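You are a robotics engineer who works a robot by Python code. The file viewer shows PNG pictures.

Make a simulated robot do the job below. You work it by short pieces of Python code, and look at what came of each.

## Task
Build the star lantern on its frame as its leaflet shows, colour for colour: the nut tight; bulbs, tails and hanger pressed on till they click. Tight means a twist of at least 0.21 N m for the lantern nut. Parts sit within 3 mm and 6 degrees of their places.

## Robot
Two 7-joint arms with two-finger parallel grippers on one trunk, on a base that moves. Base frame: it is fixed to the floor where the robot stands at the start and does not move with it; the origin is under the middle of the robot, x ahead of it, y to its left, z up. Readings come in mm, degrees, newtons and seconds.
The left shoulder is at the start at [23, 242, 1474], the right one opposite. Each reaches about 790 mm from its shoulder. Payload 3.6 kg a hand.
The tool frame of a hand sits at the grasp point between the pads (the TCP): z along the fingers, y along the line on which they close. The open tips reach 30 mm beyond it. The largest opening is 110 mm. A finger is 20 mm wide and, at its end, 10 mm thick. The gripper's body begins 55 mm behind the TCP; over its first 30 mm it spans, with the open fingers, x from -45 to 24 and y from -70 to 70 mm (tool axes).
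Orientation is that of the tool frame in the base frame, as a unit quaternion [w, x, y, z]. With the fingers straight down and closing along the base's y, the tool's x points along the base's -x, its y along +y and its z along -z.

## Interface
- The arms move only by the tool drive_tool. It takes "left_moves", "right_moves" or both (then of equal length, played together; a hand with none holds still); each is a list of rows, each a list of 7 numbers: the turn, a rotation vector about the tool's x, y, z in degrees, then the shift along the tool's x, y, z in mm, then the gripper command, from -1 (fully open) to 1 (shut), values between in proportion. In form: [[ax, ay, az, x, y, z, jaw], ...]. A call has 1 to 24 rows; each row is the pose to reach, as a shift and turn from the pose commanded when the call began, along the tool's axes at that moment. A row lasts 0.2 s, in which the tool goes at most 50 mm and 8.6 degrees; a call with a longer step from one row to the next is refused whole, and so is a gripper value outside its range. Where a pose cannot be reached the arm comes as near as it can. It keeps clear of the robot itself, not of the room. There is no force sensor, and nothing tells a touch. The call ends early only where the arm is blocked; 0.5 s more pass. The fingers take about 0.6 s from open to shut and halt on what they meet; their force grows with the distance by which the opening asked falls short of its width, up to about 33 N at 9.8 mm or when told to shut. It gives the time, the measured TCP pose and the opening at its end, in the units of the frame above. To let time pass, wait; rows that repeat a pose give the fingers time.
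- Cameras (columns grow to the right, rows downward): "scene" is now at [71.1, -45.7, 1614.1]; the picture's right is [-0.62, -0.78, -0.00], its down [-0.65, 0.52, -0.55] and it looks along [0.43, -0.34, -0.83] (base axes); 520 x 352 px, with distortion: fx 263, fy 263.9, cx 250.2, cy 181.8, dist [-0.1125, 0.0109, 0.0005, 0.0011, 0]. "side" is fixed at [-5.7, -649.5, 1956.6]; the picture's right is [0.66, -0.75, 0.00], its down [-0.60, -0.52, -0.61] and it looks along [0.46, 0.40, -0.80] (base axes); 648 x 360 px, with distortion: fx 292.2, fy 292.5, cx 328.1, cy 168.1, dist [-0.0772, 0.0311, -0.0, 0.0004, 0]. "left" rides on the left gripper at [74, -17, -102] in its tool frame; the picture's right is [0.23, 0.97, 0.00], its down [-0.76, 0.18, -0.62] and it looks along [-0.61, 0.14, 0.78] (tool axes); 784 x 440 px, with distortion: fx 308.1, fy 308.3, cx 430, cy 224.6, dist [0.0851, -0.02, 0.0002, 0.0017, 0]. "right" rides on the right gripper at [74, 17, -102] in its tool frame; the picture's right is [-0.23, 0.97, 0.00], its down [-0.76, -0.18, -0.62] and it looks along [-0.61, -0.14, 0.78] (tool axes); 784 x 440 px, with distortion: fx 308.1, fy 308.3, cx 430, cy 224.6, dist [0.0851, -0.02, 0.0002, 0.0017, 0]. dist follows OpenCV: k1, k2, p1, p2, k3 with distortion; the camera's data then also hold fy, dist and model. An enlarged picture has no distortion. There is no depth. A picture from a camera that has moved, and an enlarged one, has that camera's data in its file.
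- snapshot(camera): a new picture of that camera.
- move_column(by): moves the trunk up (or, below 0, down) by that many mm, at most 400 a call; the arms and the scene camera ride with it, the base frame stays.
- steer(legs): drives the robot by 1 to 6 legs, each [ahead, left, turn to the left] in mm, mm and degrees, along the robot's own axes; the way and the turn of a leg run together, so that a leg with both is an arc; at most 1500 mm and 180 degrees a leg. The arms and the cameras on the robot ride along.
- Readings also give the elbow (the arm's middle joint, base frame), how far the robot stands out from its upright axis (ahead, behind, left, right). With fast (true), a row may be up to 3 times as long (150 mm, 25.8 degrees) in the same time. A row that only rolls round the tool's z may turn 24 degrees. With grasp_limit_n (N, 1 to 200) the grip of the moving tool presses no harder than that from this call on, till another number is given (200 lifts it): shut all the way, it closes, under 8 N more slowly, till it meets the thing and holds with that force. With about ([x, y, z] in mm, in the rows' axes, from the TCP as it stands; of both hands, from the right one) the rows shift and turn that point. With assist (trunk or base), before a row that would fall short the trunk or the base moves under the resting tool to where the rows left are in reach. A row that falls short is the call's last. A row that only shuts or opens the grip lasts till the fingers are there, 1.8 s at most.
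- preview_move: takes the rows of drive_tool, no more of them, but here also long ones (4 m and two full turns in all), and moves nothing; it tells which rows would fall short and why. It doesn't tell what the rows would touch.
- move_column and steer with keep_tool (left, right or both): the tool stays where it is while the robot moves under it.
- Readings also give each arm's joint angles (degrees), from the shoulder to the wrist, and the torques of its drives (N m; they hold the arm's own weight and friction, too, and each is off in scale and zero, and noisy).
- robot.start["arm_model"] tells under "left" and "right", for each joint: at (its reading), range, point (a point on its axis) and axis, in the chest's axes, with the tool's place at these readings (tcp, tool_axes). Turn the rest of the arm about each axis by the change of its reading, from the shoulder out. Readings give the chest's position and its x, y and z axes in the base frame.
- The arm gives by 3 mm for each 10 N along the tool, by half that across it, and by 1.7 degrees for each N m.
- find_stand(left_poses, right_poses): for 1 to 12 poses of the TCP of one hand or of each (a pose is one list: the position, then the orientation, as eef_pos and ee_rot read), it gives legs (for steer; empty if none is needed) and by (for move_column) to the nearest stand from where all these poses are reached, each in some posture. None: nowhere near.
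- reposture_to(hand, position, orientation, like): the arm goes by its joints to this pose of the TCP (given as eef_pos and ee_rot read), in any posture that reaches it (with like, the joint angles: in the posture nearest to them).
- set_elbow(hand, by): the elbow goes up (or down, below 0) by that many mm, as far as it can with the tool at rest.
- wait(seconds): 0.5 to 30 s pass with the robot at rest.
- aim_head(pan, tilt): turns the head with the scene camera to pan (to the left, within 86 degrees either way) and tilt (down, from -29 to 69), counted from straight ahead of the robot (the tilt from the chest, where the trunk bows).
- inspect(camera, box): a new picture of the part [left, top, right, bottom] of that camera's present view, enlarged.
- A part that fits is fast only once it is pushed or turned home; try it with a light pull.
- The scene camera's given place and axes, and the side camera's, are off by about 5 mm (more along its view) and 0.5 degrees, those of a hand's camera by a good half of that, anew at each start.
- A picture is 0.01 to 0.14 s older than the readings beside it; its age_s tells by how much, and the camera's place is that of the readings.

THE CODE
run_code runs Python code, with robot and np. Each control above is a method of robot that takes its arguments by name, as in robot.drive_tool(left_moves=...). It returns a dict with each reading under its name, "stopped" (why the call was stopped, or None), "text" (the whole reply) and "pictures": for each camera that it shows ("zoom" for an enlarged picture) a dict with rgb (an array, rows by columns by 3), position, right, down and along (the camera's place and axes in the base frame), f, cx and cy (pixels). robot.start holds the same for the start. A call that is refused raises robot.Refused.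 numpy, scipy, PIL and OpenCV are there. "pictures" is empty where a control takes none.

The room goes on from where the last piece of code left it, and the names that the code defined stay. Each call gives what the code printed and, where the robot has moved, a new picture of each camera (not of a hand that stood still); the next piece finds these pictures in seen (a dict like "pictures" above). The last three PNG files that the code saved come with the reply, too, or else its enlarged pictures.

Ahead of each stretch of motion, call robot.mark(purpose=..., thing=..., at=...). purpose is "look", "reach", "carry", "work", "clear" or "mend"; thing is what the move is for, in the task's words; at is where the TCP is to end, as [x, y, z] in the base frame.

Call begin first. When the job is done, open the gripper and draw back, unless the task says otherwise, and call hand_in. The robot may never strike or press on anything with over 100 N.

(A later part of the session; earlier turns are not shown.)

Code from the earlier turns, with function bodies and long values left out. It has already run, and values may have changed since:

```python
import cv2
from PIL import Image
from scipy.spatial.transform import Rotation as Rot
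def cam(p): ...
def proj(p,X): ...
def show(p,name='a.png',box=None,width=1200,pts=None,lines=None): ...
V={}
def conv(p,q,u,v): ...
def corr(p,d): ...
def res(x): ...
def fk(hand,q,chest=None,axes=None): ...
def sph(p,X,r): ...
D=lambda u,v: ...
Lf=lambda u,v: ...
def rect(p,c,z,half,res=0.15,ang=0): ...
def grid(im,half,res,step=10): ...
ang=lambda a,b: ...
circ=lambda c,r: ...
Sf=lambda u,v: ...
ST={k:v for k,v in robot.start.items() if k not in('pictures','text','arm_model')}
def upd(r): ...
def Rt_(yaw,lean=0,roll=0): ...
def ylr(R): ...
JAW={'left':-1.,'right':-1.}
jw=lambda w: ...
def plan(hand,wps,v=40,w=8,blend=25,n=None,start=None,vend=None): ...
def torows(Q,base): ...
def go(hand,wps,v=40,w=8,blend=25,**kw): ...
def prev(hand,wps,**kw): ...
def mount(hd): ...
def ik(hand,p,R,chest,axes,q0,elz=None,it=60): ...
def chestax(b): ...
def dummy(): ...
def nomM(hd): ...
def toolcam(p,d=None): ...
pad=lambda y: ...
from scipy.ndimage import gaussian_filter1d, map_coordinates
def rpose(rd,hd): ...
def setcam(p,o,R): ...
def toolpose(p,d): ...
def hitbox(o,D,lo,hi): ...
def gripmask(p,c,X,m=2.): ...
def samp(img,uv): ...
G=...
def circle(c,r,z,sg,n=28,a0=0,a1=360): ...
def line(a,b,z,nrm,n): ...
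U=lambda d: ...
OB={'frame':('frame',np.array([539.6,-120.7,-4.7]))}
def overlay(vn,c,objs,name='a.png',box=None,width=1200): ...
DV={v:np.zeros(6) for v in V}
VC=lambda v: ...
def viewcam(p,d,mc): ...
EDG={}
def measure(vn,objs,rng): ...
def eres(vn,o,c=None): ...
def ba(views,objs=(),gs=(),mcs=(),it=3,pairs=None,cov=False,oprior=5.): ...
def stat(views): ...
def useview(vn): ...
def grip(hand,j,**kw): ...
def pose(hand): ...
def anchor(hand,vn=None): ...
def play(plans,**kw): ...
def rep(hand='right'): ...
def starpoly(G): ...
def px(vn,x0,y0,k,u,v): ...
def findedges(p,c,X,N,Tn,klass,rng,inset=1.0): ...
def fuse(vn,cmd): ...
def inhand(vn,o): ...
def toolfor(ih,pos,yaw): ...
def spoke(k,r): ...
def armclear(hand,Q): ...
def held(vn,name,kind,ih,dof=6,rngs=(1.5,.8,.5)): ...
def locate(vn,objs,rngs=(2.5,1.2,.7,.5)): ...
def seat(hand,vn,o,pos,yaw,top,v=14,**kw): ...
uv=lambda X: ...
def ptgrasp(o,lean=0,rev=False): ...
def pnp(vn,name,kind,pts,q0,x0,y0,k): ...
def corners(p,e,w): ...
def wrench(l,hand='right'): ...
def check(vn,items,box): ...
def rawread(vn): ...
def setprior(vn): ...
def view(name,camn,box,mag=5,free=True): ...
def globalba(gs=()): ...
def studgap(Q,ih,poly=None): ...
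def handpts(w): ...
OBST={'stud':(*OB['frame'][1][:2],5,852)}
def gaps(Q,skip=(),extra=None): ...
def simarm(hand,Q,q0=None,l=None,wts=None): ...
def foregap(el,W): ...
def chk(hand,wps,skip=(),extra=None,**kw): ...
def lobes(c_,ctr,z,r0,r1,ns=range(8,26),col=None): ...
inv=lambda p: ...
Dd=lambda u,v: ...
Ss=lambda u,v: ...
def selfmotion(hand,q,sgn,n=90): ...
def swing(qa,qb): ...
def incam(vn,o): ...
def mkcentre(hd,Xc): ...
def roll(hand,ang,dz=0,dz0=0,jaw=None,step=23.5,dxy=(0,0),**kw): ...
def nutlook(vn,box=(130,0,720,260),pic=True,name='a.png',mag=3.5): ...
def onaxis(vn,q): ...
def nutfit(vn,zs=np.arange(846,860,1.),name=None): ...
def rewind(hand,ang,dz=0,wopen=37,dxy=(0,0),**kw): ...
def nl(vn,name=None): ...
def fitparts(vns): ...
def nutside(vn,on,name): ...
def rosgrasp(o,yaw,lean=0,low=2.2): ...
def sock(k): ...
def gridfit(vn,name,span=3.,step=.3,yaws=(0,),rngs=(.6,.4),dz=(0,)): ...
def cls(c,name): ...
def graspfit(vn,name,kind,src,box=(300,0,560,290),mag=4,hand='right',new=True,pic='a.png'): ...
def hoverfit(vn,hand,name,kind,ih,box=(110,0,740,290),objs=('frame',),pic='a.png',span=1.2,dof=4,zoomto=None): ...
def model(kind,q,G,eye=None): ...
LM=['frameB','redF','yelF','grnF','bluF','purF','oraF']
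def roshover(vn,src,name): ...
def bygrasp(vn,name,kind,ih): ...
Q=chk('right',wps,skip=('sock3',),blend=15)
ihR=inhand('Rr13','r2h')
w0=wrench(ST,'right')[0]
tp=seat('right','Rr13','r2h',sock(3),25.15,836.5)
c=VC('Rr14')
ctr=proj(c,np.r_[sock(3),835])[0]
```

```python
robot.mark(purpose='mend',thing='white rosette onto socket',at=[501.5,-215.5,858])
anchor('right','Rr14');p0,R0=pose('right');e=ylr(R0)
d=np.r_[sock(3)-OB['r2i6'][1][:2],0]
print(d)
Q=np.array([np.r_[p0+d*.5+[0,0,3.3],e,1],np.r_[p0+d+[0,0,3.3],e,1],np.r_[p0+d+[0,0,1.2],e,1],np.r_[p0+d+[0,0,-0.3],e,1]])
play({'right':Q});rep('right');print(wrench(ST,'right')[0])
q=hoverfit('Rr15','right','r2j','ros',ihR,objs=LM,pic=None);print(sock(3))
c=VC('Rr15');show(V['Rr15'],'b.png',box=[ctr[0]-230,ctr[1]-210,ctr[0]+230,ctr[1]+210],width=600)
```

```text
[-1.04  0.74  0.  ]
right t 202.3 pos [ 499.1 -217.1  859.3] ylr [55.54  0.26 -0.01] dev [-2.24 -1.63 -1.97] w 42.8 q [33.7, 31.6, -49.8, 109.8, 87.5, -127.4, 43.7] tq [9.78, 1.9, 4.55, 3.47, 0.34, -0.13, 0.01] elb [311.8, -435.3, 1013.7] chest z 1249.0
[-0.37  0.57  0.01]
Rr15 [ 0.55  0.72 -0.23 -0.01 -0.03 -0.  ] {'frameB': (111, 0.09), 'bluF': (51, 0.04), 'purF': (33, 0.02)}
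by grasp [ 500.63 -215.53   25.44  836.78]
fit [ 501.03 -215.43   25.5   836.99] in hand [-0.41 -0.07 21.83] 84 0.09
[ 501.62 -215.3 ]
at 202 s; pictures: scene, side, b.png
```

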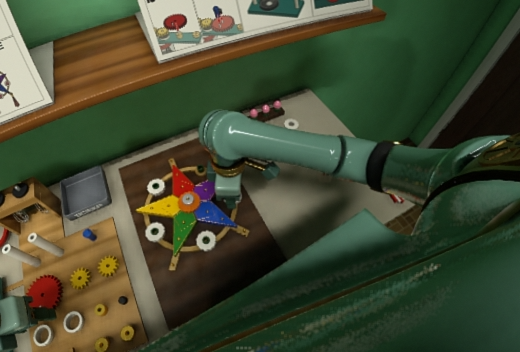

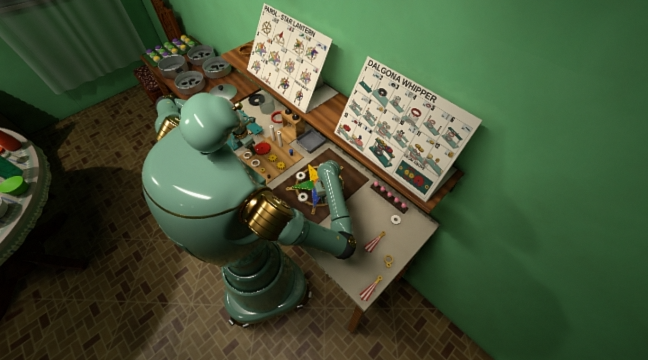

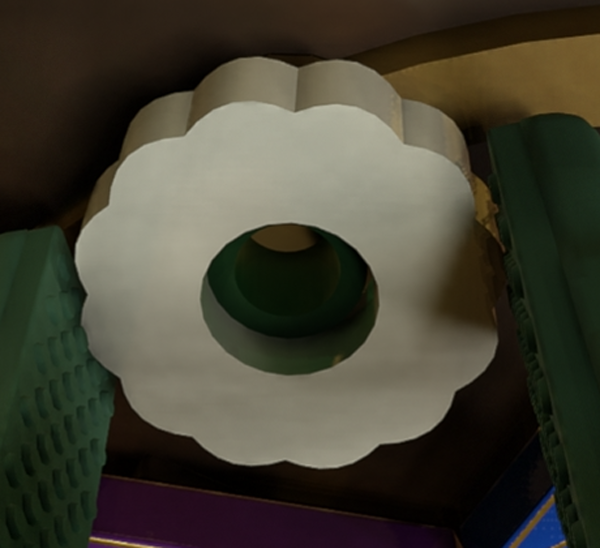

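```python
robot.mark(purpose='carry',thing='white rosette onto socket',at=[501.2,-215.9,848.5])
ihR=inhand('Rr15','r2j')
tp=seat('right','Rr15','r2j',sock(3)+[0.55,0.3],25.15,826.3)
print(wrench(ST,'right')[0])
q=hoverfit('Rr16','right','r2k','ros',ihR,objs=LM);print(sock(3))
p0,_=pose('right')
y1=OB['ros3'][1][2]+30
tg=rosgrasp('ros3',y1);print(tg,y1)
wps=[(p0+[0,0,26],(55.3,0,0),None),(tg+[-10,25,40],(y1,0,0),jw(56)),(tg+[0,0,20],(y1,0,0),None)]
JAW0=JAW['right'];JAW['right']=jw(54)
Q=chk('right',wps,skip=('sock3',),blend=20);JAW['right']=JAW0
```

```text
shift [  1.13   0.43 -10.69] dyaw -0.35
right t 203.2 pos [ 502.  -217.   848.6] ylr [54.92  0.15  0.05] dev [ 0.19 -1.64  0.47] w 42.8 q [32.8, 31.0, -49.6, 108.0, 85.2, -125.4, 41.8] tq [10.16, 1.51, 4.95, 3.47, -0.17, 0.04, -0.05] elb [310.6, -432.1, 1008.9] chest z 1249.0
[ 0.19 -0.27 -0.05]
Rr16 [ 0.03  0.53 -0.01 -0.01  0.    0.03] {'frameB': (106, 0.06), 'bluF': (50, 0.06), 'purF': (13, 0.02)}
by grasp [ 502.16 -215.62   24.93  826.75]
fit [ 502.09 -215.67   24.94  826.95] in hand [-0.32 -0.04 21.63] 69 0.12
[ 501.62 -215.3 ]
[ 628.88 -492.12  832.2 ] 22.506736447231617
rows 11 every row is in reach | shelf 18.8 {} | end q [  44.   40.  -29.   62.   82. -108.   14.] elbow [ 341. -481. 1068.] low elbow 1013 limit margin [100.  54.  97.  34.  73.  36. 127.]
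at 203 s; pictures: scene, right, side, a.png
```

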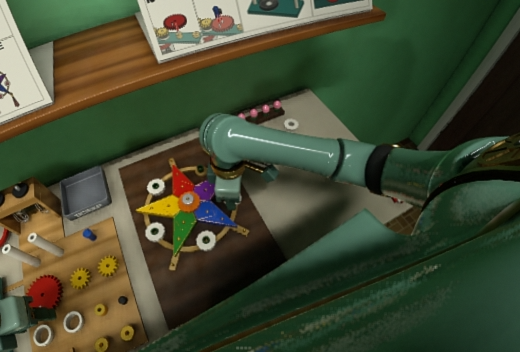

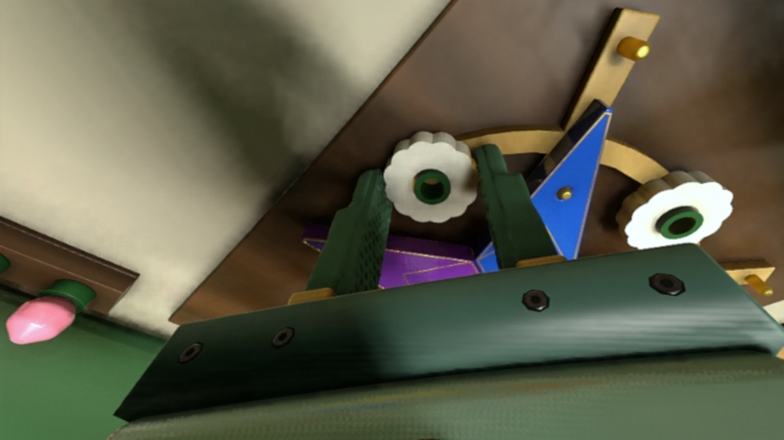

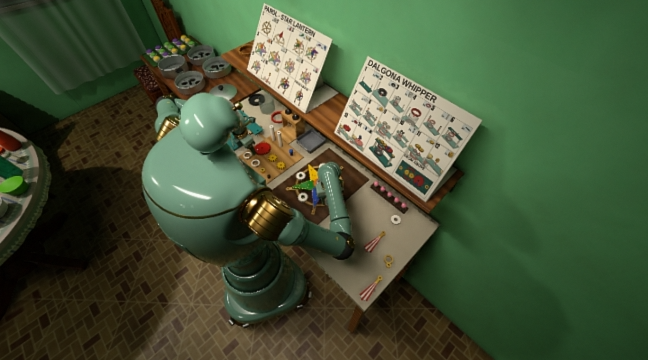

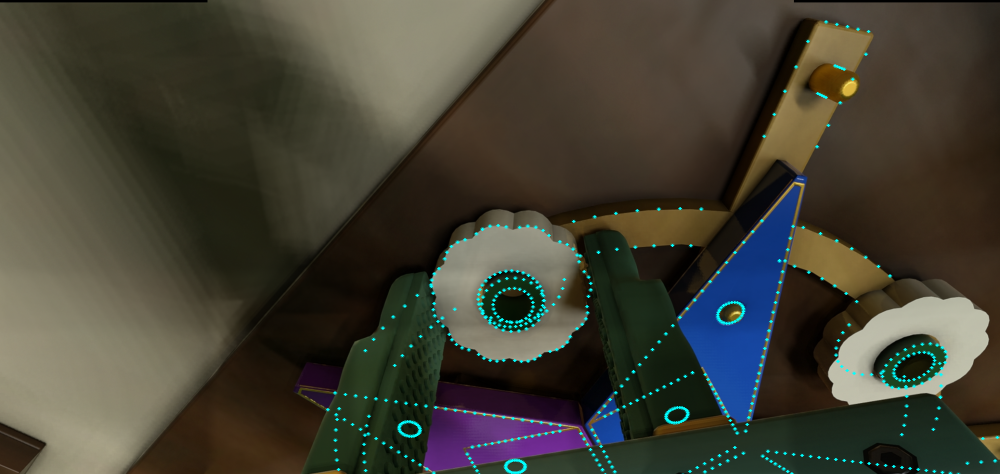

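```python
robot.mark(purpose='clear',thing='white rosette',at=[float(x) for x in p0+[0,0,26]])
grip('right',jw(53))
robot.mark(purpose='reach',thing='white rosette',at=[float(x) for x in tg])
go('right',wps,blend=20);rep('right')
roshover('Rr17','ros3','ros3b')
```

```text
right t 206.5 pos [ 628.  -494.5  850.9] ylr [22.37 -0.25 -0.07] dev [-0.88 -2.38 -1.3 ] w 56.1 q [43.7, 40.1, -29.1, 62.7, 82.7, -108.5, 14.3] tq [13.89, 7.39, 4.79, 3.54, -0.05, 0.1, 0.07] elb [339.4, -480.0, 1067.5] chest z 1248.7
[ 628.45 -491.83   -7.54] was [ 628.88 -492.12   -7.49]
Rr17 [0. 0. 0. 0. 0. 0.] {'ros3b': (94, 0.05)}
at 206 s; pictures: scene, right, side, a.png
```

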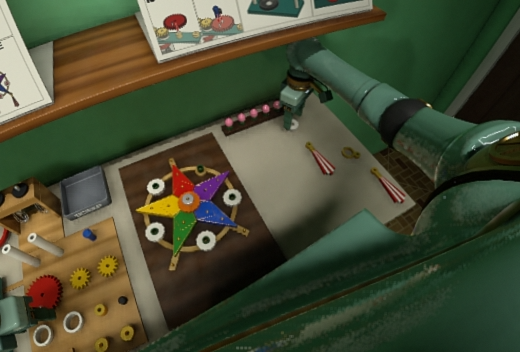

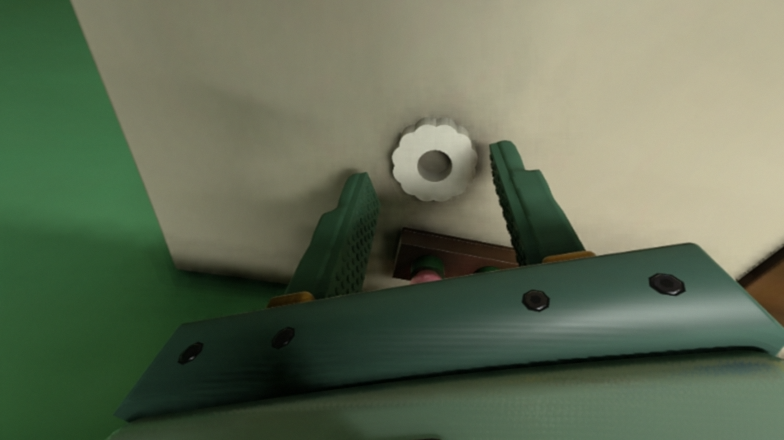

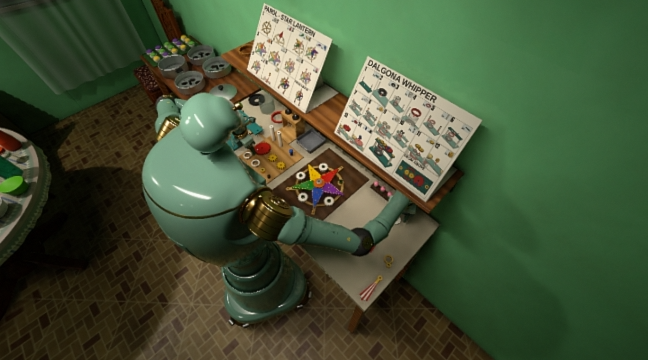

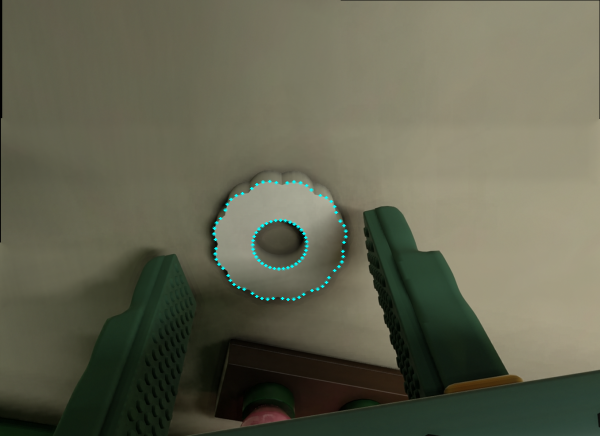

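```python
anchor('right','Rr17')
y1=OB['ros3b'][1][2]+30
tg=rosgrasp('ros3b',y1);p0,_=pose('right')
go('right',[(np.r_[tg[:2],p0[2]-6],(y1,0,0),None),(tg,(y1,0,0),None)],v=20,blend=3)
grip('right',1,grasp_limit_n=14);rep('right')
ihR=graspfit('Rr18','r3g','ros','ros3b')
anchor('right','Rr18')
p0,_=pose('right')
tp,e=toolfor(ihR,np.r_[sock(4),842.5],25.15);print(tp,e)
wps=[(p0+[-6,10,38],(y1,0,0),None),(tp+[0,0,13],e,None),(tp,e,None)]
Q=chk('right',wps,skip=('sock4',),blend=15)
```

```text
right t 208.6 pos [ 628.  -492.1  832.6] ylr [22.6  -0.09  0.13] dev [-0.45 -0.27  0.4 ] w 42.7 q [43.3, 38.7, -29.4, 59.6, 80.2, -104.6, 11.3] tq [14.91, 6.22, 5.05, 3.47, 0.03, -0.03, 0.03] elb [343.1, -474.8, 1064.9] chest z 1248.7
held at [ 628.2  -491.36   -7.51] was [ 628.45 -491.83   -7.54] in hand [ 0.35  0.15 21.92]
Rr18 [0. 0. 0. 0. 0. 0.] {'r3g': (81, 0.04)}
[ 618.79 -187.82  864.42] [55.2  -0.14  0.17]
rows 11 every row is in reach | shelf 15.2 {} | end q [  48.   16.  -47.   78.   82. -123.   27.] elbow [ 387. -358. 1033.] low elbow 1033 limit margin [108.  39. 100.  61.  77.  39. 141.]
at 209 s; pictures: scene, right, side, a.png
```

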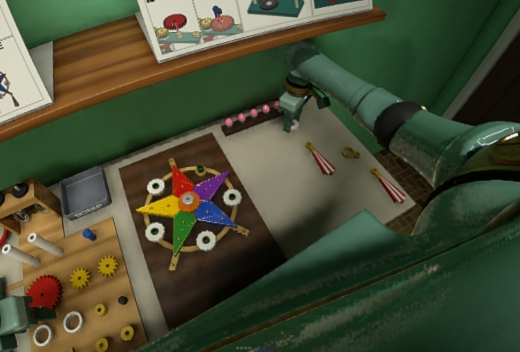

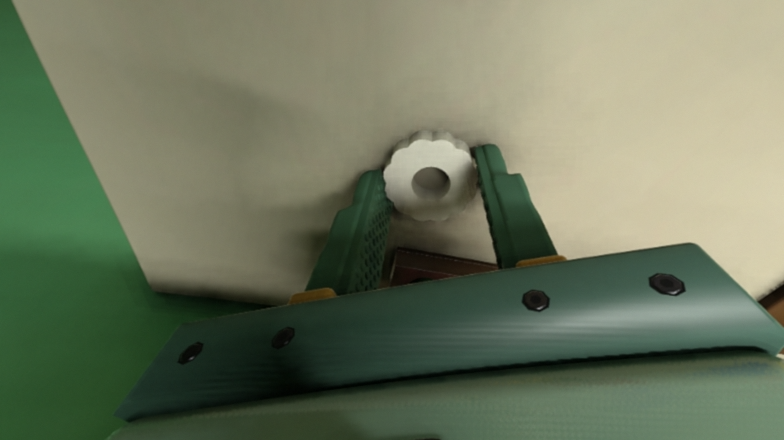

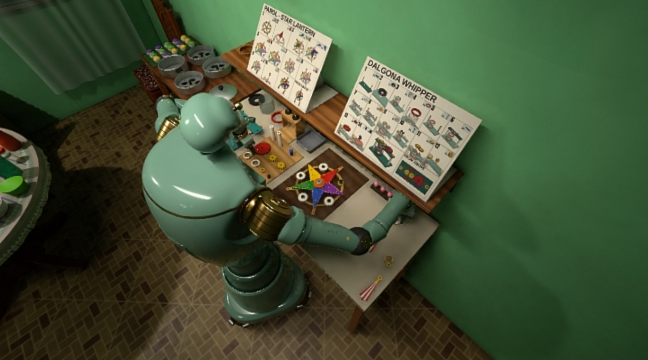

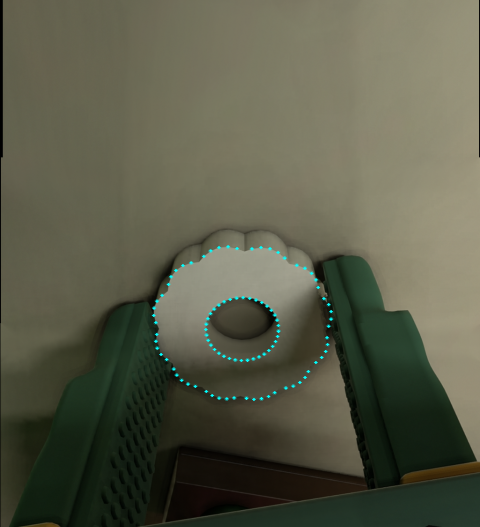

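```python
robot.mark(purpose='carry',thing='white rosette onto socket',at=[float(x) for x in tp-[0,0,16.5]])
play({'right':Q});rep('right')
q=hoverfit('Rr19','right','r3h','ros',ihR,objs=LM);print(sock(4))
```

```text
right t 211.3 pos [ 618.5 -187.   863.2] ylr [55.18 -0.31 -0.1 ] dev [-0.29  0.82 -1.22] w 42.7 q [47.7, 16.6, -47.7, 78.8, 82.4, -122.5, 27.6] tq [16.01, -0.63, 5.3, 3.83, -0.06, 0.07, 0.0] elb [387.0, -361.4, 1029.6] chest z 1247.6
Rr19 [-0.35  0.1  -0.14  0.05 -0.02  0.07] {'frameB': (41, 0.09), 'redF': (39, 0.05), 'yelF': (23, 0.1), 'bluF': (10, 0.02), 'purF': (130, 0.03), 'oraF': (59, 0.05)}
by grasp [ 618.59 -187.4    25.23  841.23]
fit [ 618.57 -187.41   25.29  841.27] in hand [ 0.37  0.15 21.88] 84 0.02
[ 618.38 -188.03]
at 211 s; pictures: scene, right, side, a.png
```

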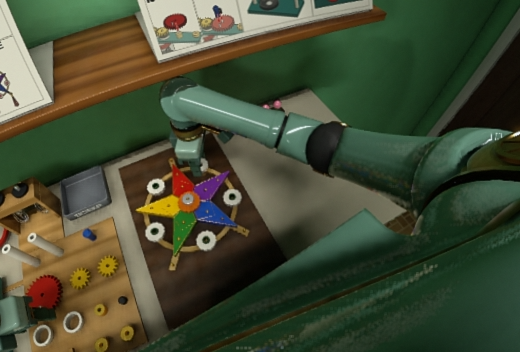

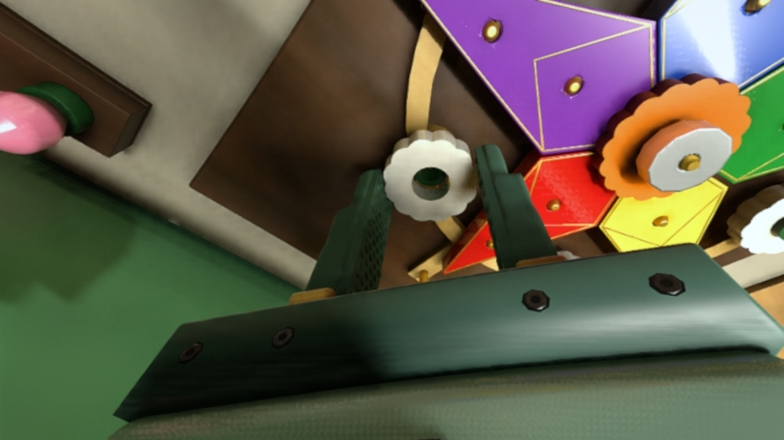

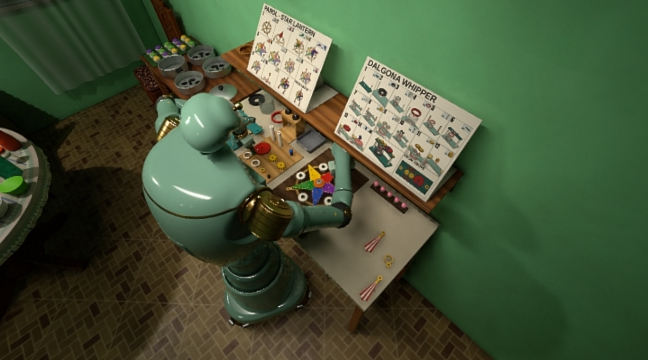

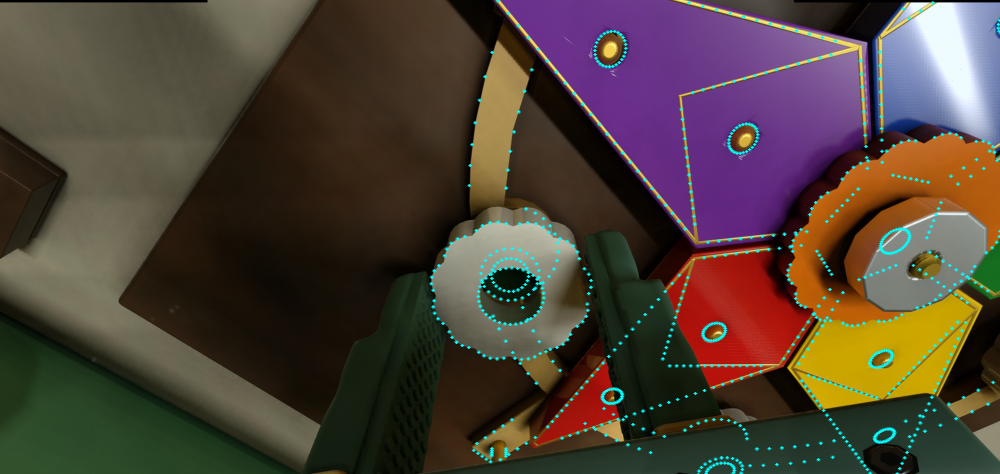

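```python
ihR=inhand('Rr19','r3h');view('Rb5','right',[0,0,260,260],4);DV['Rb5'][:]=DV['Rr19']
w0=wrench(ST,'right')[0]
tp=seat('right','Rr19','r3h',sock(4)+0.25*(OB['r3h'][1][:2]-sock(4)),25.15,836.5)
print(w0,wrench(ST,'right')[0])
q=hoverfit('Rr20','right','r3i','ros',ihR,objs=LM,pic=None);print(sock(4))
c=VC('Rr20');ctr=proj(c,np.r_[sock(4),835])[0];show(V['Rr20'],'b.png',box=[ctr[0]-230,ctr[1]-210,ctr[0]+230,ctr[1]+210],width=500)
```

```text
shift [-0.14 -0.46 -4.77] dyaw -0.14
right t 212.0 pos [ 618.8 -187.8  858.6] ylr [55.18 -0.31 -0.1 ] dev [ 0.02 -0.22  0.22] w 42.7 q [47.5, 16.4, -47.8, 78.2, 81.7, -121.6, 26.8] tq [15.0, -0.32, 4.78, 4.32, -0.04, 0.02, 0.07] elb [384.6, -358.0, 1031.5] chest z 1247.6
[ 0.1  -0.14 -0.  ] [0.03 0.   0.07]
Rr20 [0.1  0.53 0.42 0.07 0.01 0.08] {'frameB': (44, 0.11), 'redF': (37, 0.04), 'yelF': (10, 0.04), 'bluF': (10, 0.01), 'purF': (131, 0.04), 'oraF': (52, 0.05)}
by grasp [ 619.01 -187.74   25.24  837.27]
fit [ 619.03 -187.77   25.19  837.28] in hand [ 0.38  0.12 21.87] 86 0.02
[ 618.38 -188.03]
at 212 s; pictures: scene, right, side, b.png
```

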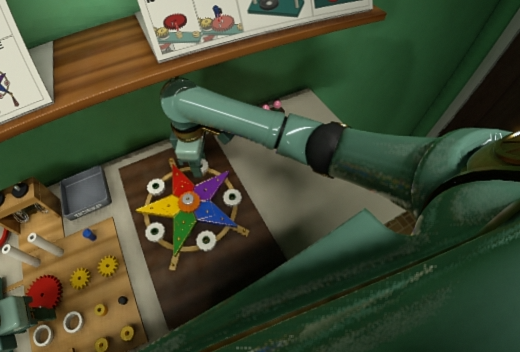

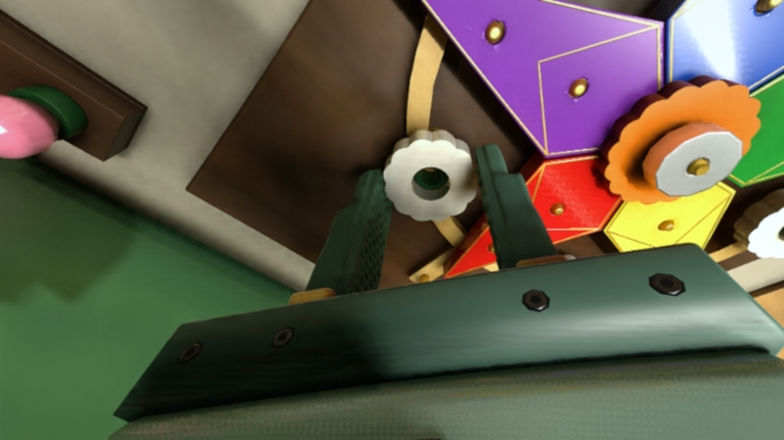

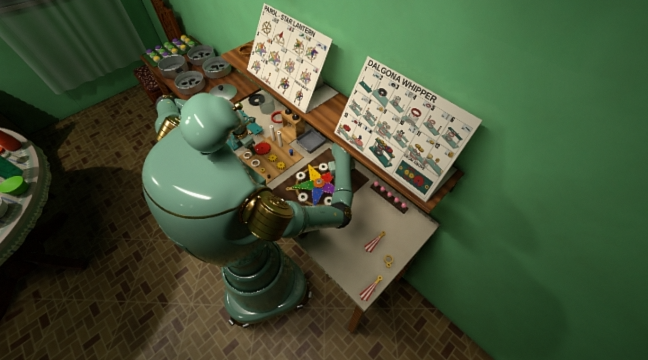

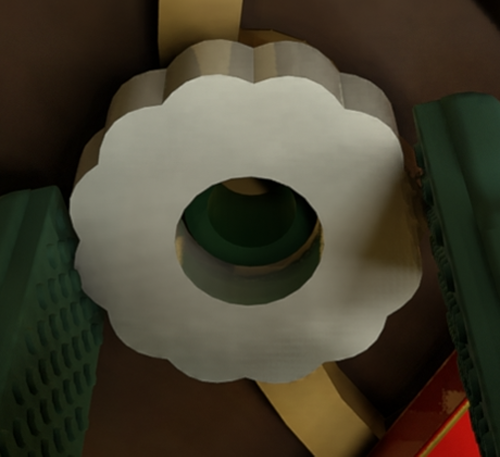

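```python
tp=seat('right','Rr20','r3i',sock(4),25.15,825.9)
print(wrench(ST,'right')[0])
q=hoverfit('Rr21','right','r3j','ros',ihR,objs=LM,pic=None);print(sock(4))
view('Rb6','right',[0,20,200,260],5);DV['Rb6'][:]=DV['Rr21']
show(V['Rb6'],'b.png',width=700)
```

```text
shift [ -0.65  -0.26 -11.38] dyaw -0.04
right t 212.9 pos [ 618.5 -188.3  849.3] ylr [55.18 -0.31 -0.1 ] dev [-0.24 -0.58  1.53] w 42.7 q [46.9, 16.1, -48.0, 76.8, 79.6, -119.2, 24.8] tq [14.42, -0.49, 4.69, 4.27, 0.09, -0.05, 0.07] elb [383.4, -359.1, 1029.0] chest z 1247.6
[-0.15  0.18  0.07]
Rr21 [-0.14  0.04 -0.16  0.02 -0.01  0.12] {'frameB': (69, 0.06), 'redF': (20, 0.04), 'bluF': (11, 0.02), 'purF': (134, 0.02), 'oraF': (46, 0.04)}
by grasp [ 618.63 -188.22   25.28  826.28]
fit [ 618.61 -188.26   25.28  826.37] in hand [ 0.41  0.14 21.8 ] 73 0.02
[ 618.38 -188.03]
at 213 s; pictures: scene, right, side, b.png
```

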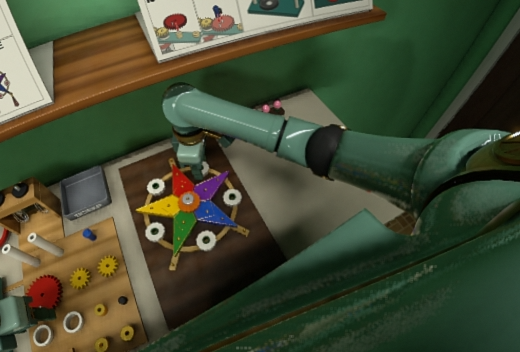

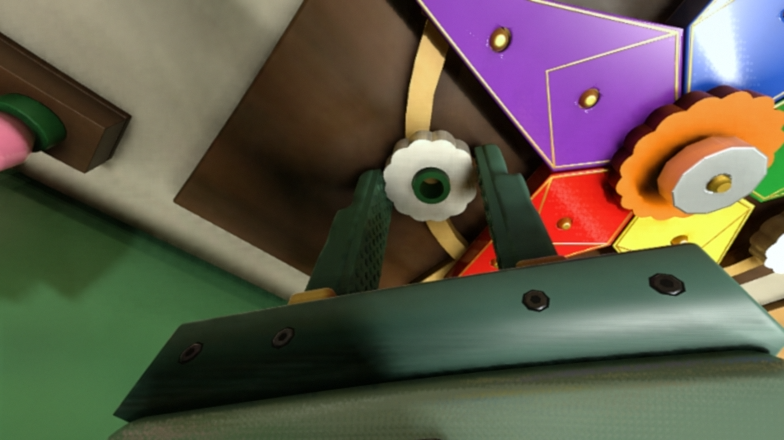

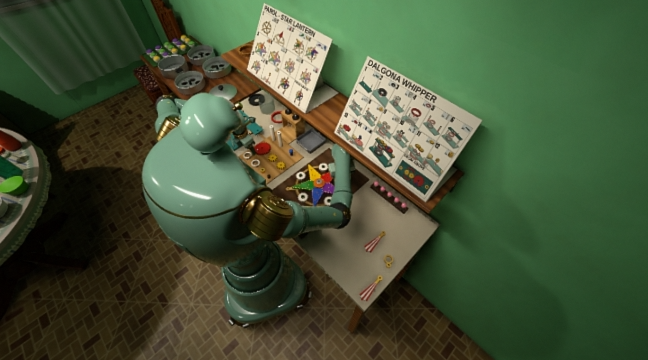

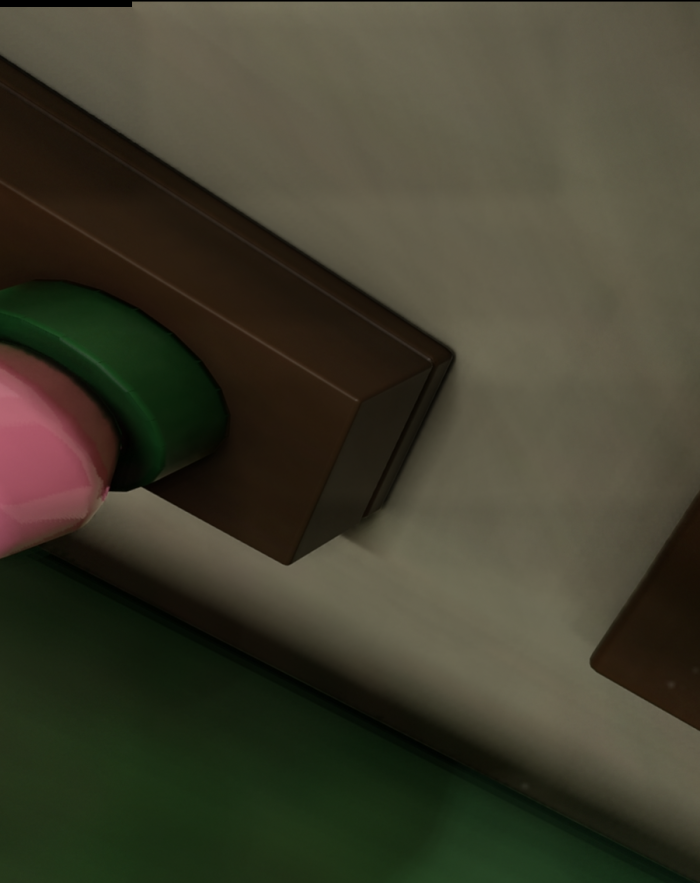

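```python
from scipy.optimize import least_squares as LS
def rays(c,uv):
    o,R=cam(c);x=np.c_[(uv[:,0]-c['cx'])/c['f'],(uv[:,1]-c['cy'])/c.get('fy',c['f']),np.ones(len(uv))]
    d=x@R.T;return o,d/np.linalg.norm(d,axis=1)[:,None]
def subcontour(score,thr,minarea=400,step=4):
    m=(score>thr).astype(np.uint8);m=cv2.morphologyEx(m,cv2.MORPH_OPEN,np.ones((3,3)));m=cv2.morphologyEx(m,cv2.MORPH_CLOSE,np.ones((5,5)))
    cs,_=cv2.findContours(m,cv2.RETR_EXTERNAL,cv2.CHAIN_APPROX_NONE);out=[];H,W=m.shape
    for c_ in cs:
        if cv2.contourArea(c_)<minarea: continue
        p=c_[:,0].astype(float);ps=np.c_[gaussian_filter1d(p[:,0],3,mode='wrap'),gaussian_filter1d(p[:,1],3,mode='wrap')]
        t=np.roll(ps,-2,0)-np.roll(ps,2,0);t/=np.linalg.norm(t,axis=1)[:,None]+1e-9;n=np.c_[-t[:,1],t[:,0]]
        if ((ps-ps.mean(0))*n).sum()<0:n=-n
        ps=(ps+.5*n)[::step];n=n[::step];k=(ps[:,0]>14)&(ps[:,0]<W-14)&(ps[:,1]>14)&(ps[:,1]<H-14)
        out.append((ps[k],n[k]))
    return out
def pinkscore(im):
    f=cv2.GaussianBlur(im.astype(np.float32),(0,0),.8)+2;r,g,b=f[...,0],f[...,1],f[...,2]
    return np.minimum((r/g-1.3)*3,(b/g-.92)*6)*(r>35)
def greenscore(im):
    f=cv2.GaussianBlur(im.astype(np.float32),(0,0),.8)+2;r,g,b=f[...,0],f[...,1],f[...,2]
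    return np.minimum(g/r-1.9,g/b-1.3)
BV=['Rb0','Rb1','Rb2','Rb3','Rb4','Rb5','Sb0']
ims=[]
for vn in BV:
    im=V[vn]['rgb'].copy()
    for ps,n in subcontour(pinkscore(im),0.): 
        for p in ps: cv2.circle(im,(int(p[0]),int(p[1])),2,(0,255,255),-1)
    for ps,n in subcontour(greenscore(V[vn]['rgb']),0.): 
        for p in ps: cv2.circle(im,(int(p[0]),int(p[1])),2,(255,255,0),-1)
    ims.append(cv2.resize(im,(500,400),interpolation=cv2.INTER_AREA))
ims.append(ims[0]*0)
Image.fromarray(np.vstack([np.hstack(ims[:4]),np.hstack(ims[4:])])).save('a.png')
print({k:V[k]['rgb'].shape for k in BV}, [('dist' in VC(k) and VC(k)['dist']) for k in BV])
```

```text
{'Rb0': (854, 1028, 3), 'Rb1': (1165, 1476, 3), 'Rb2': (1172, 1475, 3), 'Rb3': (1165, 1324, 3), 'Rb4': (1173, 1313, 3), 'Rb5': (992, 944, 3), 'Sb0': (491, 612, 3)} [False, False, False, False, False, False, False]
at 213 s; pictures: a.png
```

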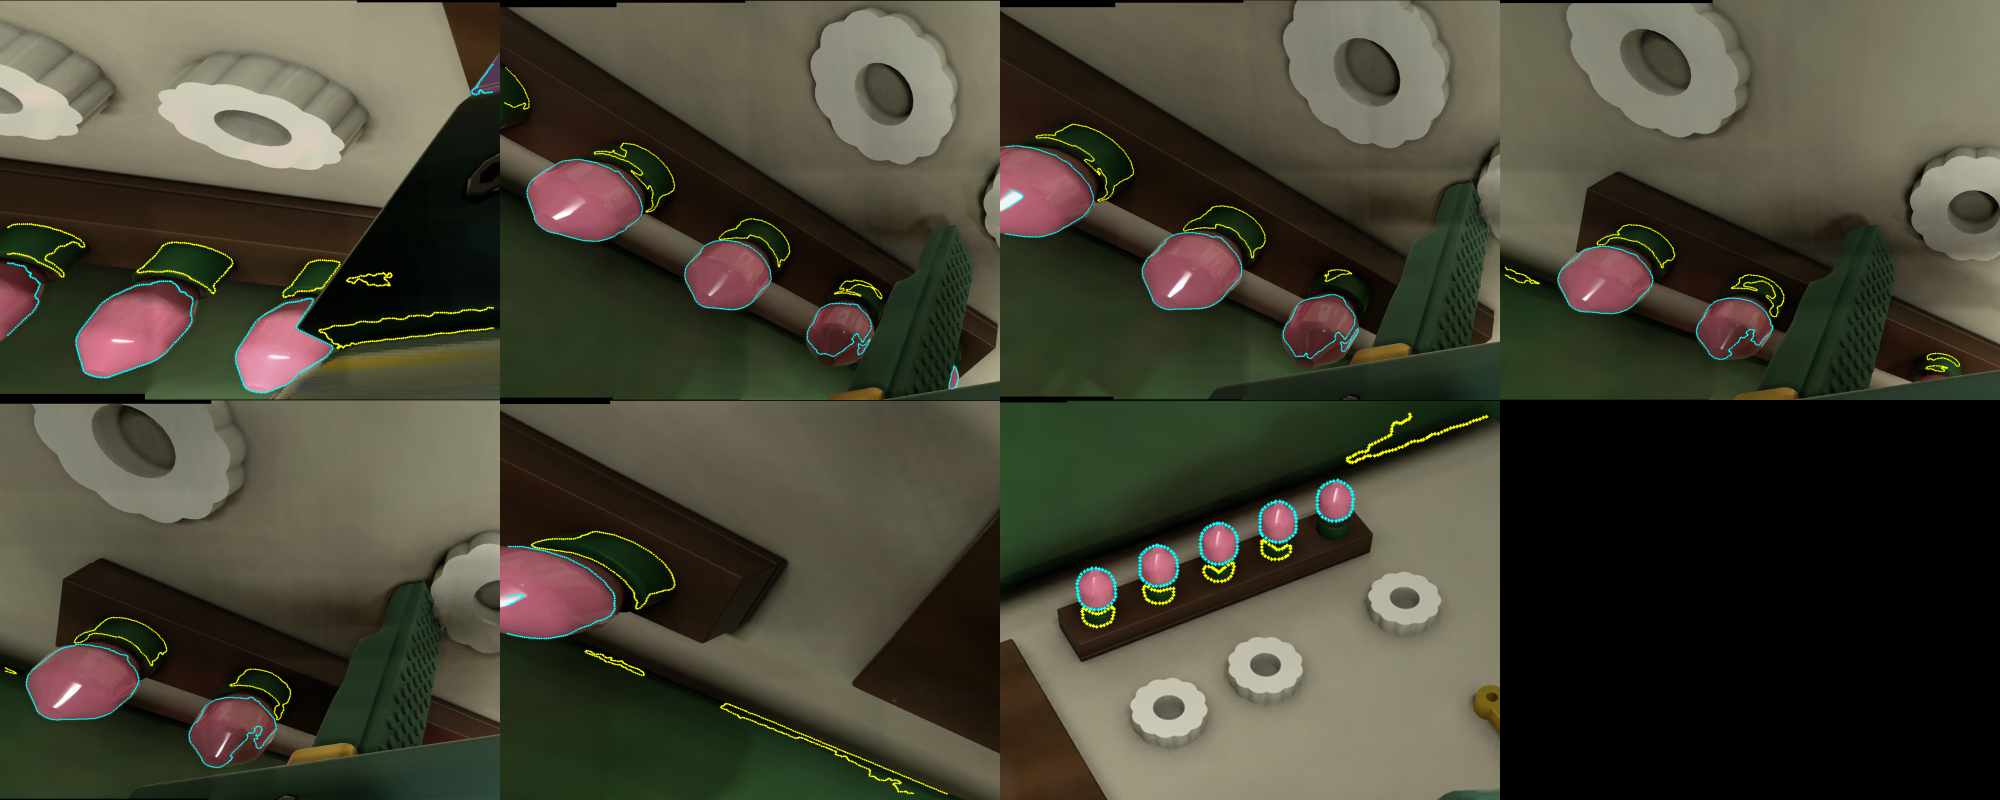

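```python
from scipy.spatial import ConvexHull
G.update(zb=854.,bc=10.,bz0=39.,bz1=30.,bra=6.5,br1=10.,bd1=24.,br2=11.,bd2=17.,br3=8.,bd3=6.5,brt=2.5)
_m6=model
AA=np.radians(np.arange(0,360,7.5));CS=np.c_[np.cos(AA),np.sin(AA),0*AA]
def hullpts(P,ctr,eye,n):
    w=ctr-eye;D=np.linalg.norm(w);w=w/D;a=np.cross(w,[0,0,1.]);a/=np.linalg.norm(a);b=np.cross(w,a)
    def pl(P): Q=P-eye;return np.c_[Q@a,Q@b]*(D/(Q@w))[:,None]
    eq=ConvexHull(pl(P)).equations;ph=np.radians(np.arange(n)*360/n+1.);u=np.c_[np.cos(ph),np.sin(ph)]
    den=u@eq[:,:2].T;t=np.where(den>1e-9,-eq[:,2]/np.maximum(den,1e-9),1e9);i=t.argmin(1);r=t.min(1)
    X=ctr+(u[:,:1]*a+u[:,1:]*b)*r[:,None];N=-(eq[i,:1]*a+eq[i,1:2]*b)
    inside=lambda Y:(pl(Y)@eq[:,:2].T+eq[:,2]).max(1)
    return X,N,np.cross(N,w),inside
def bulbframe(q,G=G):
    z=q[3] if len(q)>3 else G['zb'];tl=q[4:6] if len(q)>5 else(0,0)
    return np.array([q[0],q[1],z]),Rot.from_euler('ZYX',[q[2] if len(q)>2 else 0,tl[0],tl[1]],degrees=True).as_matrix()
def model(kind,q,G,eye=None):
    if kind!='bulb': return _m6(kind,q,G,eye)
    o,R=bulbframe(q,G);ring=lambda r,d:o+(CS*r+[0,0,-d])@R.T
    P=np.concatenate([ring(G['bra'],G['bz1']),ring(G['br1'],G['bd1']),ring(G['br2'],G['bd2']),ring(G['br3'],G['bd3']),ring(G['brt'],0)])
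    X,N,T,ins=hullpts(P,o-15*R[:,2],eye,60)
    X2,N2,T2,_=hullpts(np.concatenate([ring(G['bc'],G['bz0']),ring(G['bc'],G['bz1'])]),o-(G['bz0']+G['bz1'])/2*R[:,2],eye,60)
    X3=ring(G['brt'],0)[::3];N3=-CS[::3]@R.T;T3=np.cross(N3,R[:,2])
    X4=ring(G['bc'],G['bz1']);N4=-CS@R.T;T4=np.cross(N4,R[:,2])
    w2=(ins(X2)>1.)*1.;w4=(ins(X4)>1.)*(((eye-X4)*N4).sum(1)<-10)*.3
    tag=np.array(['pink']*60+['col']*60+['tip']*len(X3)+['rim']*len(X4))
    return [np.concatenate([X,X2,X3,X4]),np.concatenate([N,N2,N3,N4]),np.concatenate([T,T2,T3,T4]),np.array(['pnk']*60+['col']*60+['any']*(len(X3)+len(X4))),tag,np.r_[np.ones(60),w2,np.ones(len(X3))*.5,w4]]
_cls2=cls
def cls(c,name):
    r,g,b=c[:,0]+1,c[:,1]+1,c[:,2]+1
    if name=='pnk': return (r>1.2*g)&(r>30)
    if name=='col': return (g>1.15*r)
    return _cls2(c,name)
for i in range(1,6): OB['b%d'%i]=('bulb',np.array(OBST['bulb%d'%i][:2],float))
def bover(vn,objs,name,box=None,width=700):
    c=VC(vn);pts=[]
    for o in objs:
        m=model(*OB[o],G,cam(c)[0]);pts.append(proj(c,m[0][m[5]>0]))
    show(V[vn],name,box,width,pts=np.concatenate(pts));return np.array(Image.open(name))
BS={'Rb0':['b2','b3','b4'],'Rb1':['b2','b3','b4'],'Rb2':['b2','b3','b4'],'Rb3':['b4','b5'],'Rb4':['b4','b5'],'Rb5':['b1'],'Sb0':['b1','b2','b3','b4','b5']}
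def mos():
    ims=[cv2.resize(bover(vn,['b%d'%i for i in range(1,6)],'t.png'),(640,500)) for vn in ['Rb0','Rb1','Rb2','Rb4','Rb5','Sb0']]
    Image.fromarray(np.vstack([np.hstack(ims[:3]),np.hstack(ims[3:])])).save('a.png')
mos()
```

```text
at 213 s; pictures: t.png, a.png
```

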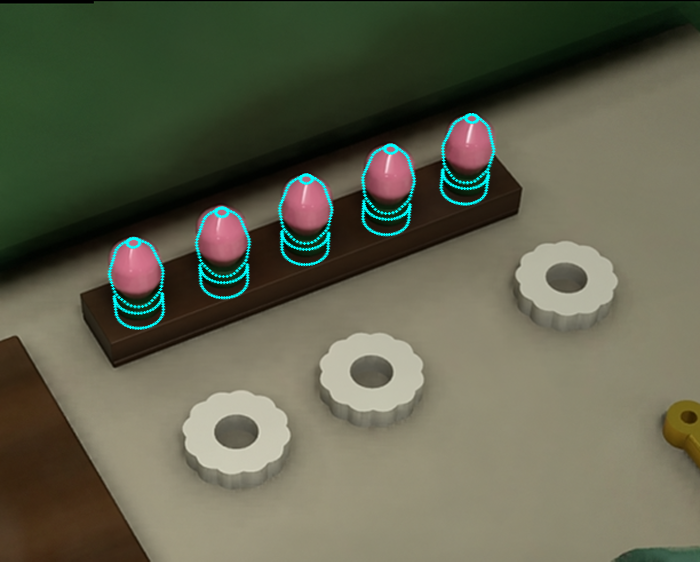

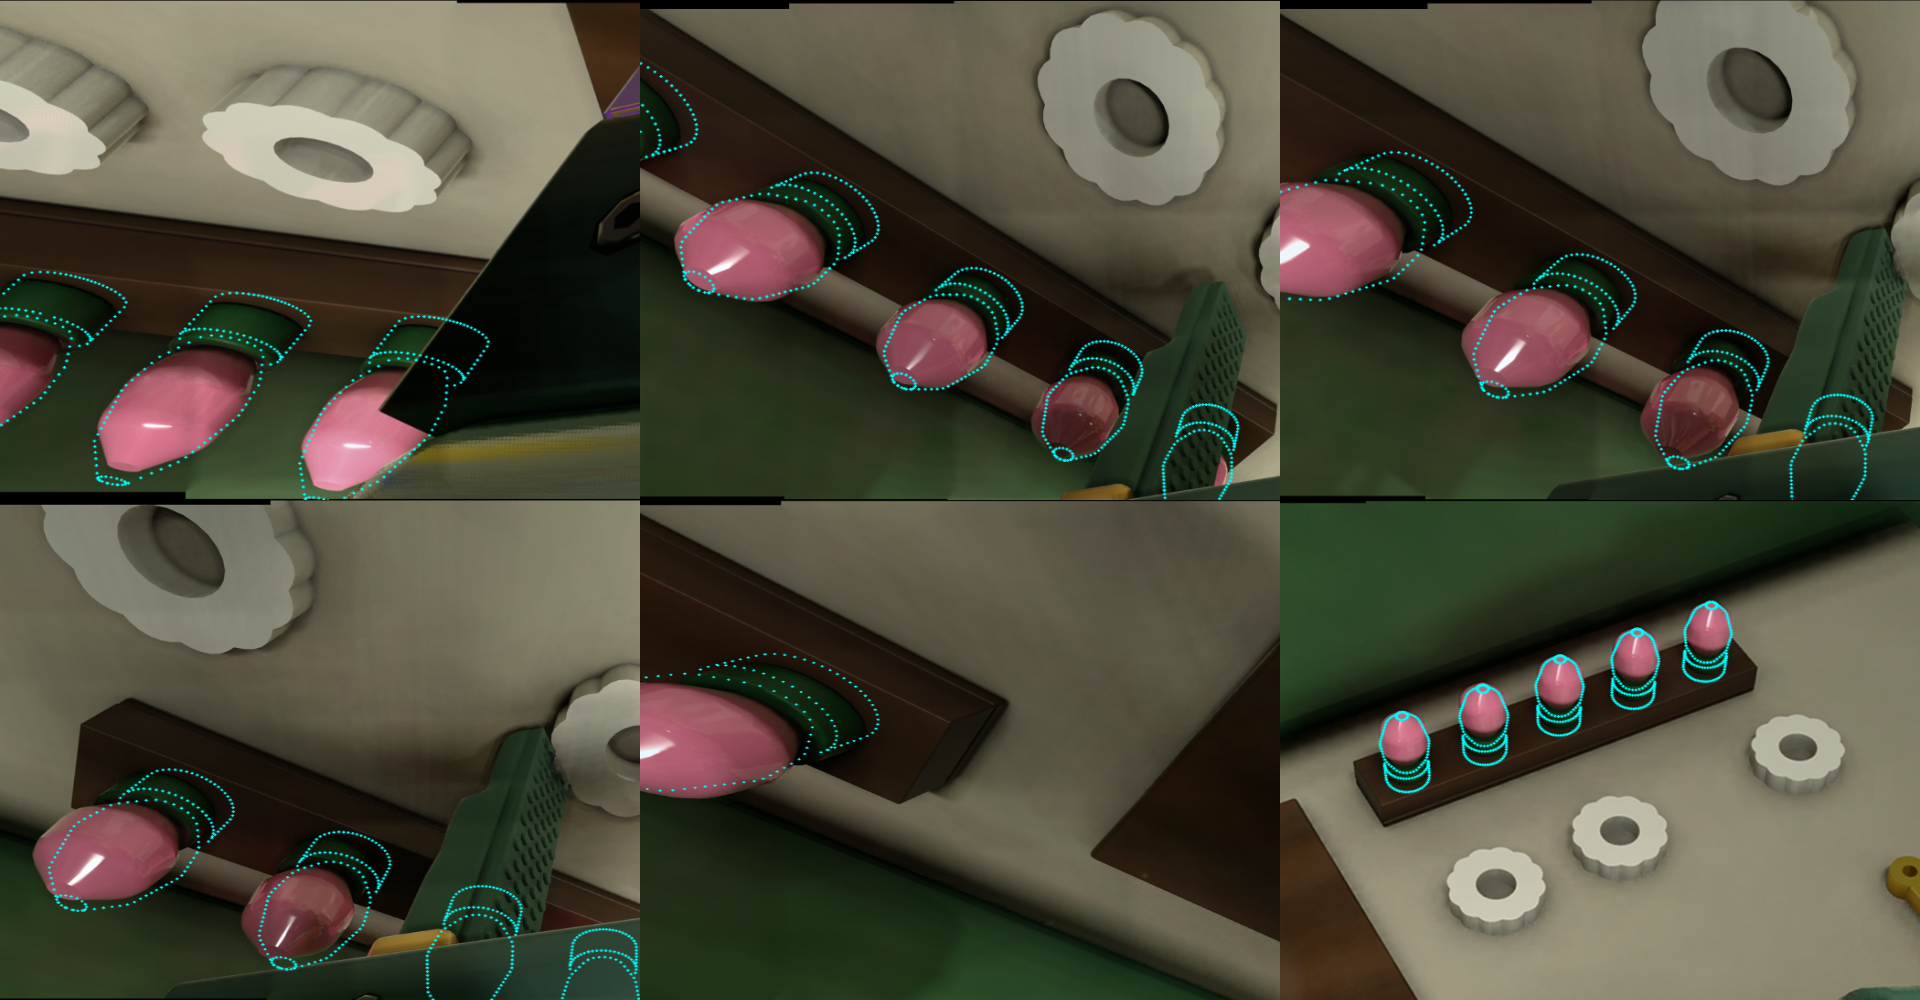

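```python
G.update(zb=853.,bc=10.,bz0=35.5,bz1=27.5,bra=6.5,br1=10.,bd1=21.,br2=11.,bd2=14.,br3=8.5,bd3=6.,brt=2.5)
for i in range(1,6): OB['b%d'%i][1][:]+=[1,-0.5]
RS={'Rb0':['ros1b'],'Rb1':['ros2b'],'Rb2':['ros2b'],'Rb3':['ros3b'],'Rb4':['ros3b'],'Rb5':[],'Sb0':['ros1b','ros2b','ros3b']}
BG=['zb','bc','bz0','bz1','br1','bd1','br2','bd2','br3','bd3','brt']
bo=['b%d'%i for i in range(1,6)]
for it,rng in enumerate((3.,2.5,2.,1.5,1.,.8,.6,.5)):
    for vn in BV: measure(vn,BS[vn]+RS[vn],rng)
    prs=[(vn,o) for vn in BV for o in BS[vn]+RS[vn] if (vn,o) in EDG]
    ba(BV,bo,BG if it>0 else ['zb'],pairs=prs,it=2,oprior=1.5)
print({k:round(G[k],2) for k in BG});print([OB[b][1] for b in bo]);stat(BV);mos()
```

```text
{'zb': np.float64(849.93), 'bc': np.float64(10.49), 'bz0': np.float64(33.99), 'bz1': np.float64(25.0), 'br1': np.float64(10.86), 'bd1': np.float64(18.44), 'br2': np.float64(11.21), 'bd2': np.float64(12.92), 'br3': np.float64(10.05), 'bd3': np.float64(6.85), 'brt': np.float64(3.05)}
[array([ 709.88, -325.55]), array([ 706.44, -365.56]), array([ 702.88, -405.53]), array([ 699.37, -445.5 ]), array([ 695.96, -485.51])]
Rb0 [0.88 0.5  0.51 0.08 0.02 0.02] {'b3': (73, 0.11), 'ros1b': (35, 0.04)}
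Rb1 [ 0.08 -0.16 -0.22  0.06 -0.04 -0.19] {'b2': (78, 0.09), 'b3': (136, 0.07), 'b4': (142, 0.07), 'ros2b': (96, 0.04)}
Rb2 [ 0.23  0.75 -0.05 -0.   -0.02 -0.14] {'b2': (79, 0.11), 'b3': (140, 0.07), 'b4': (107, 0.08), 'ros2b': (82, 0.04)}
Rb3 [-0.56 -0.52  0.6  -0.02 -0.    0.03] {'b4': (107, 0.08), 'b5': (135, 0.08), 'ros3b': (81, 0.04)}
Rb4 [ 0.04  0.54 -0.3  -0.04  0.05  0.13] {'b4': (100, 0.09), 'b5': (138, 0.06), 'ros3b': (72, 0.04)}
Rb5 [-0.29  0.22 -0.26  0.01  0.01 -0.01] {'b1': (106, 0.08)}
Sb0 [-0.84  0.72 -3.32 -0.02  0.03  0.09] {'b1': (142, 0.18), 'b2': (142, 0.2), 'b3': (146, 0.21), 'b4': (148, 0.22), 'b5': (144, 0.23), 'ros1b': (96, 0.04), 'ros2b': (96, 0.05), 'ros3b': (96, 0.08)}
at 213 s; pictures: t.png, a.png
```

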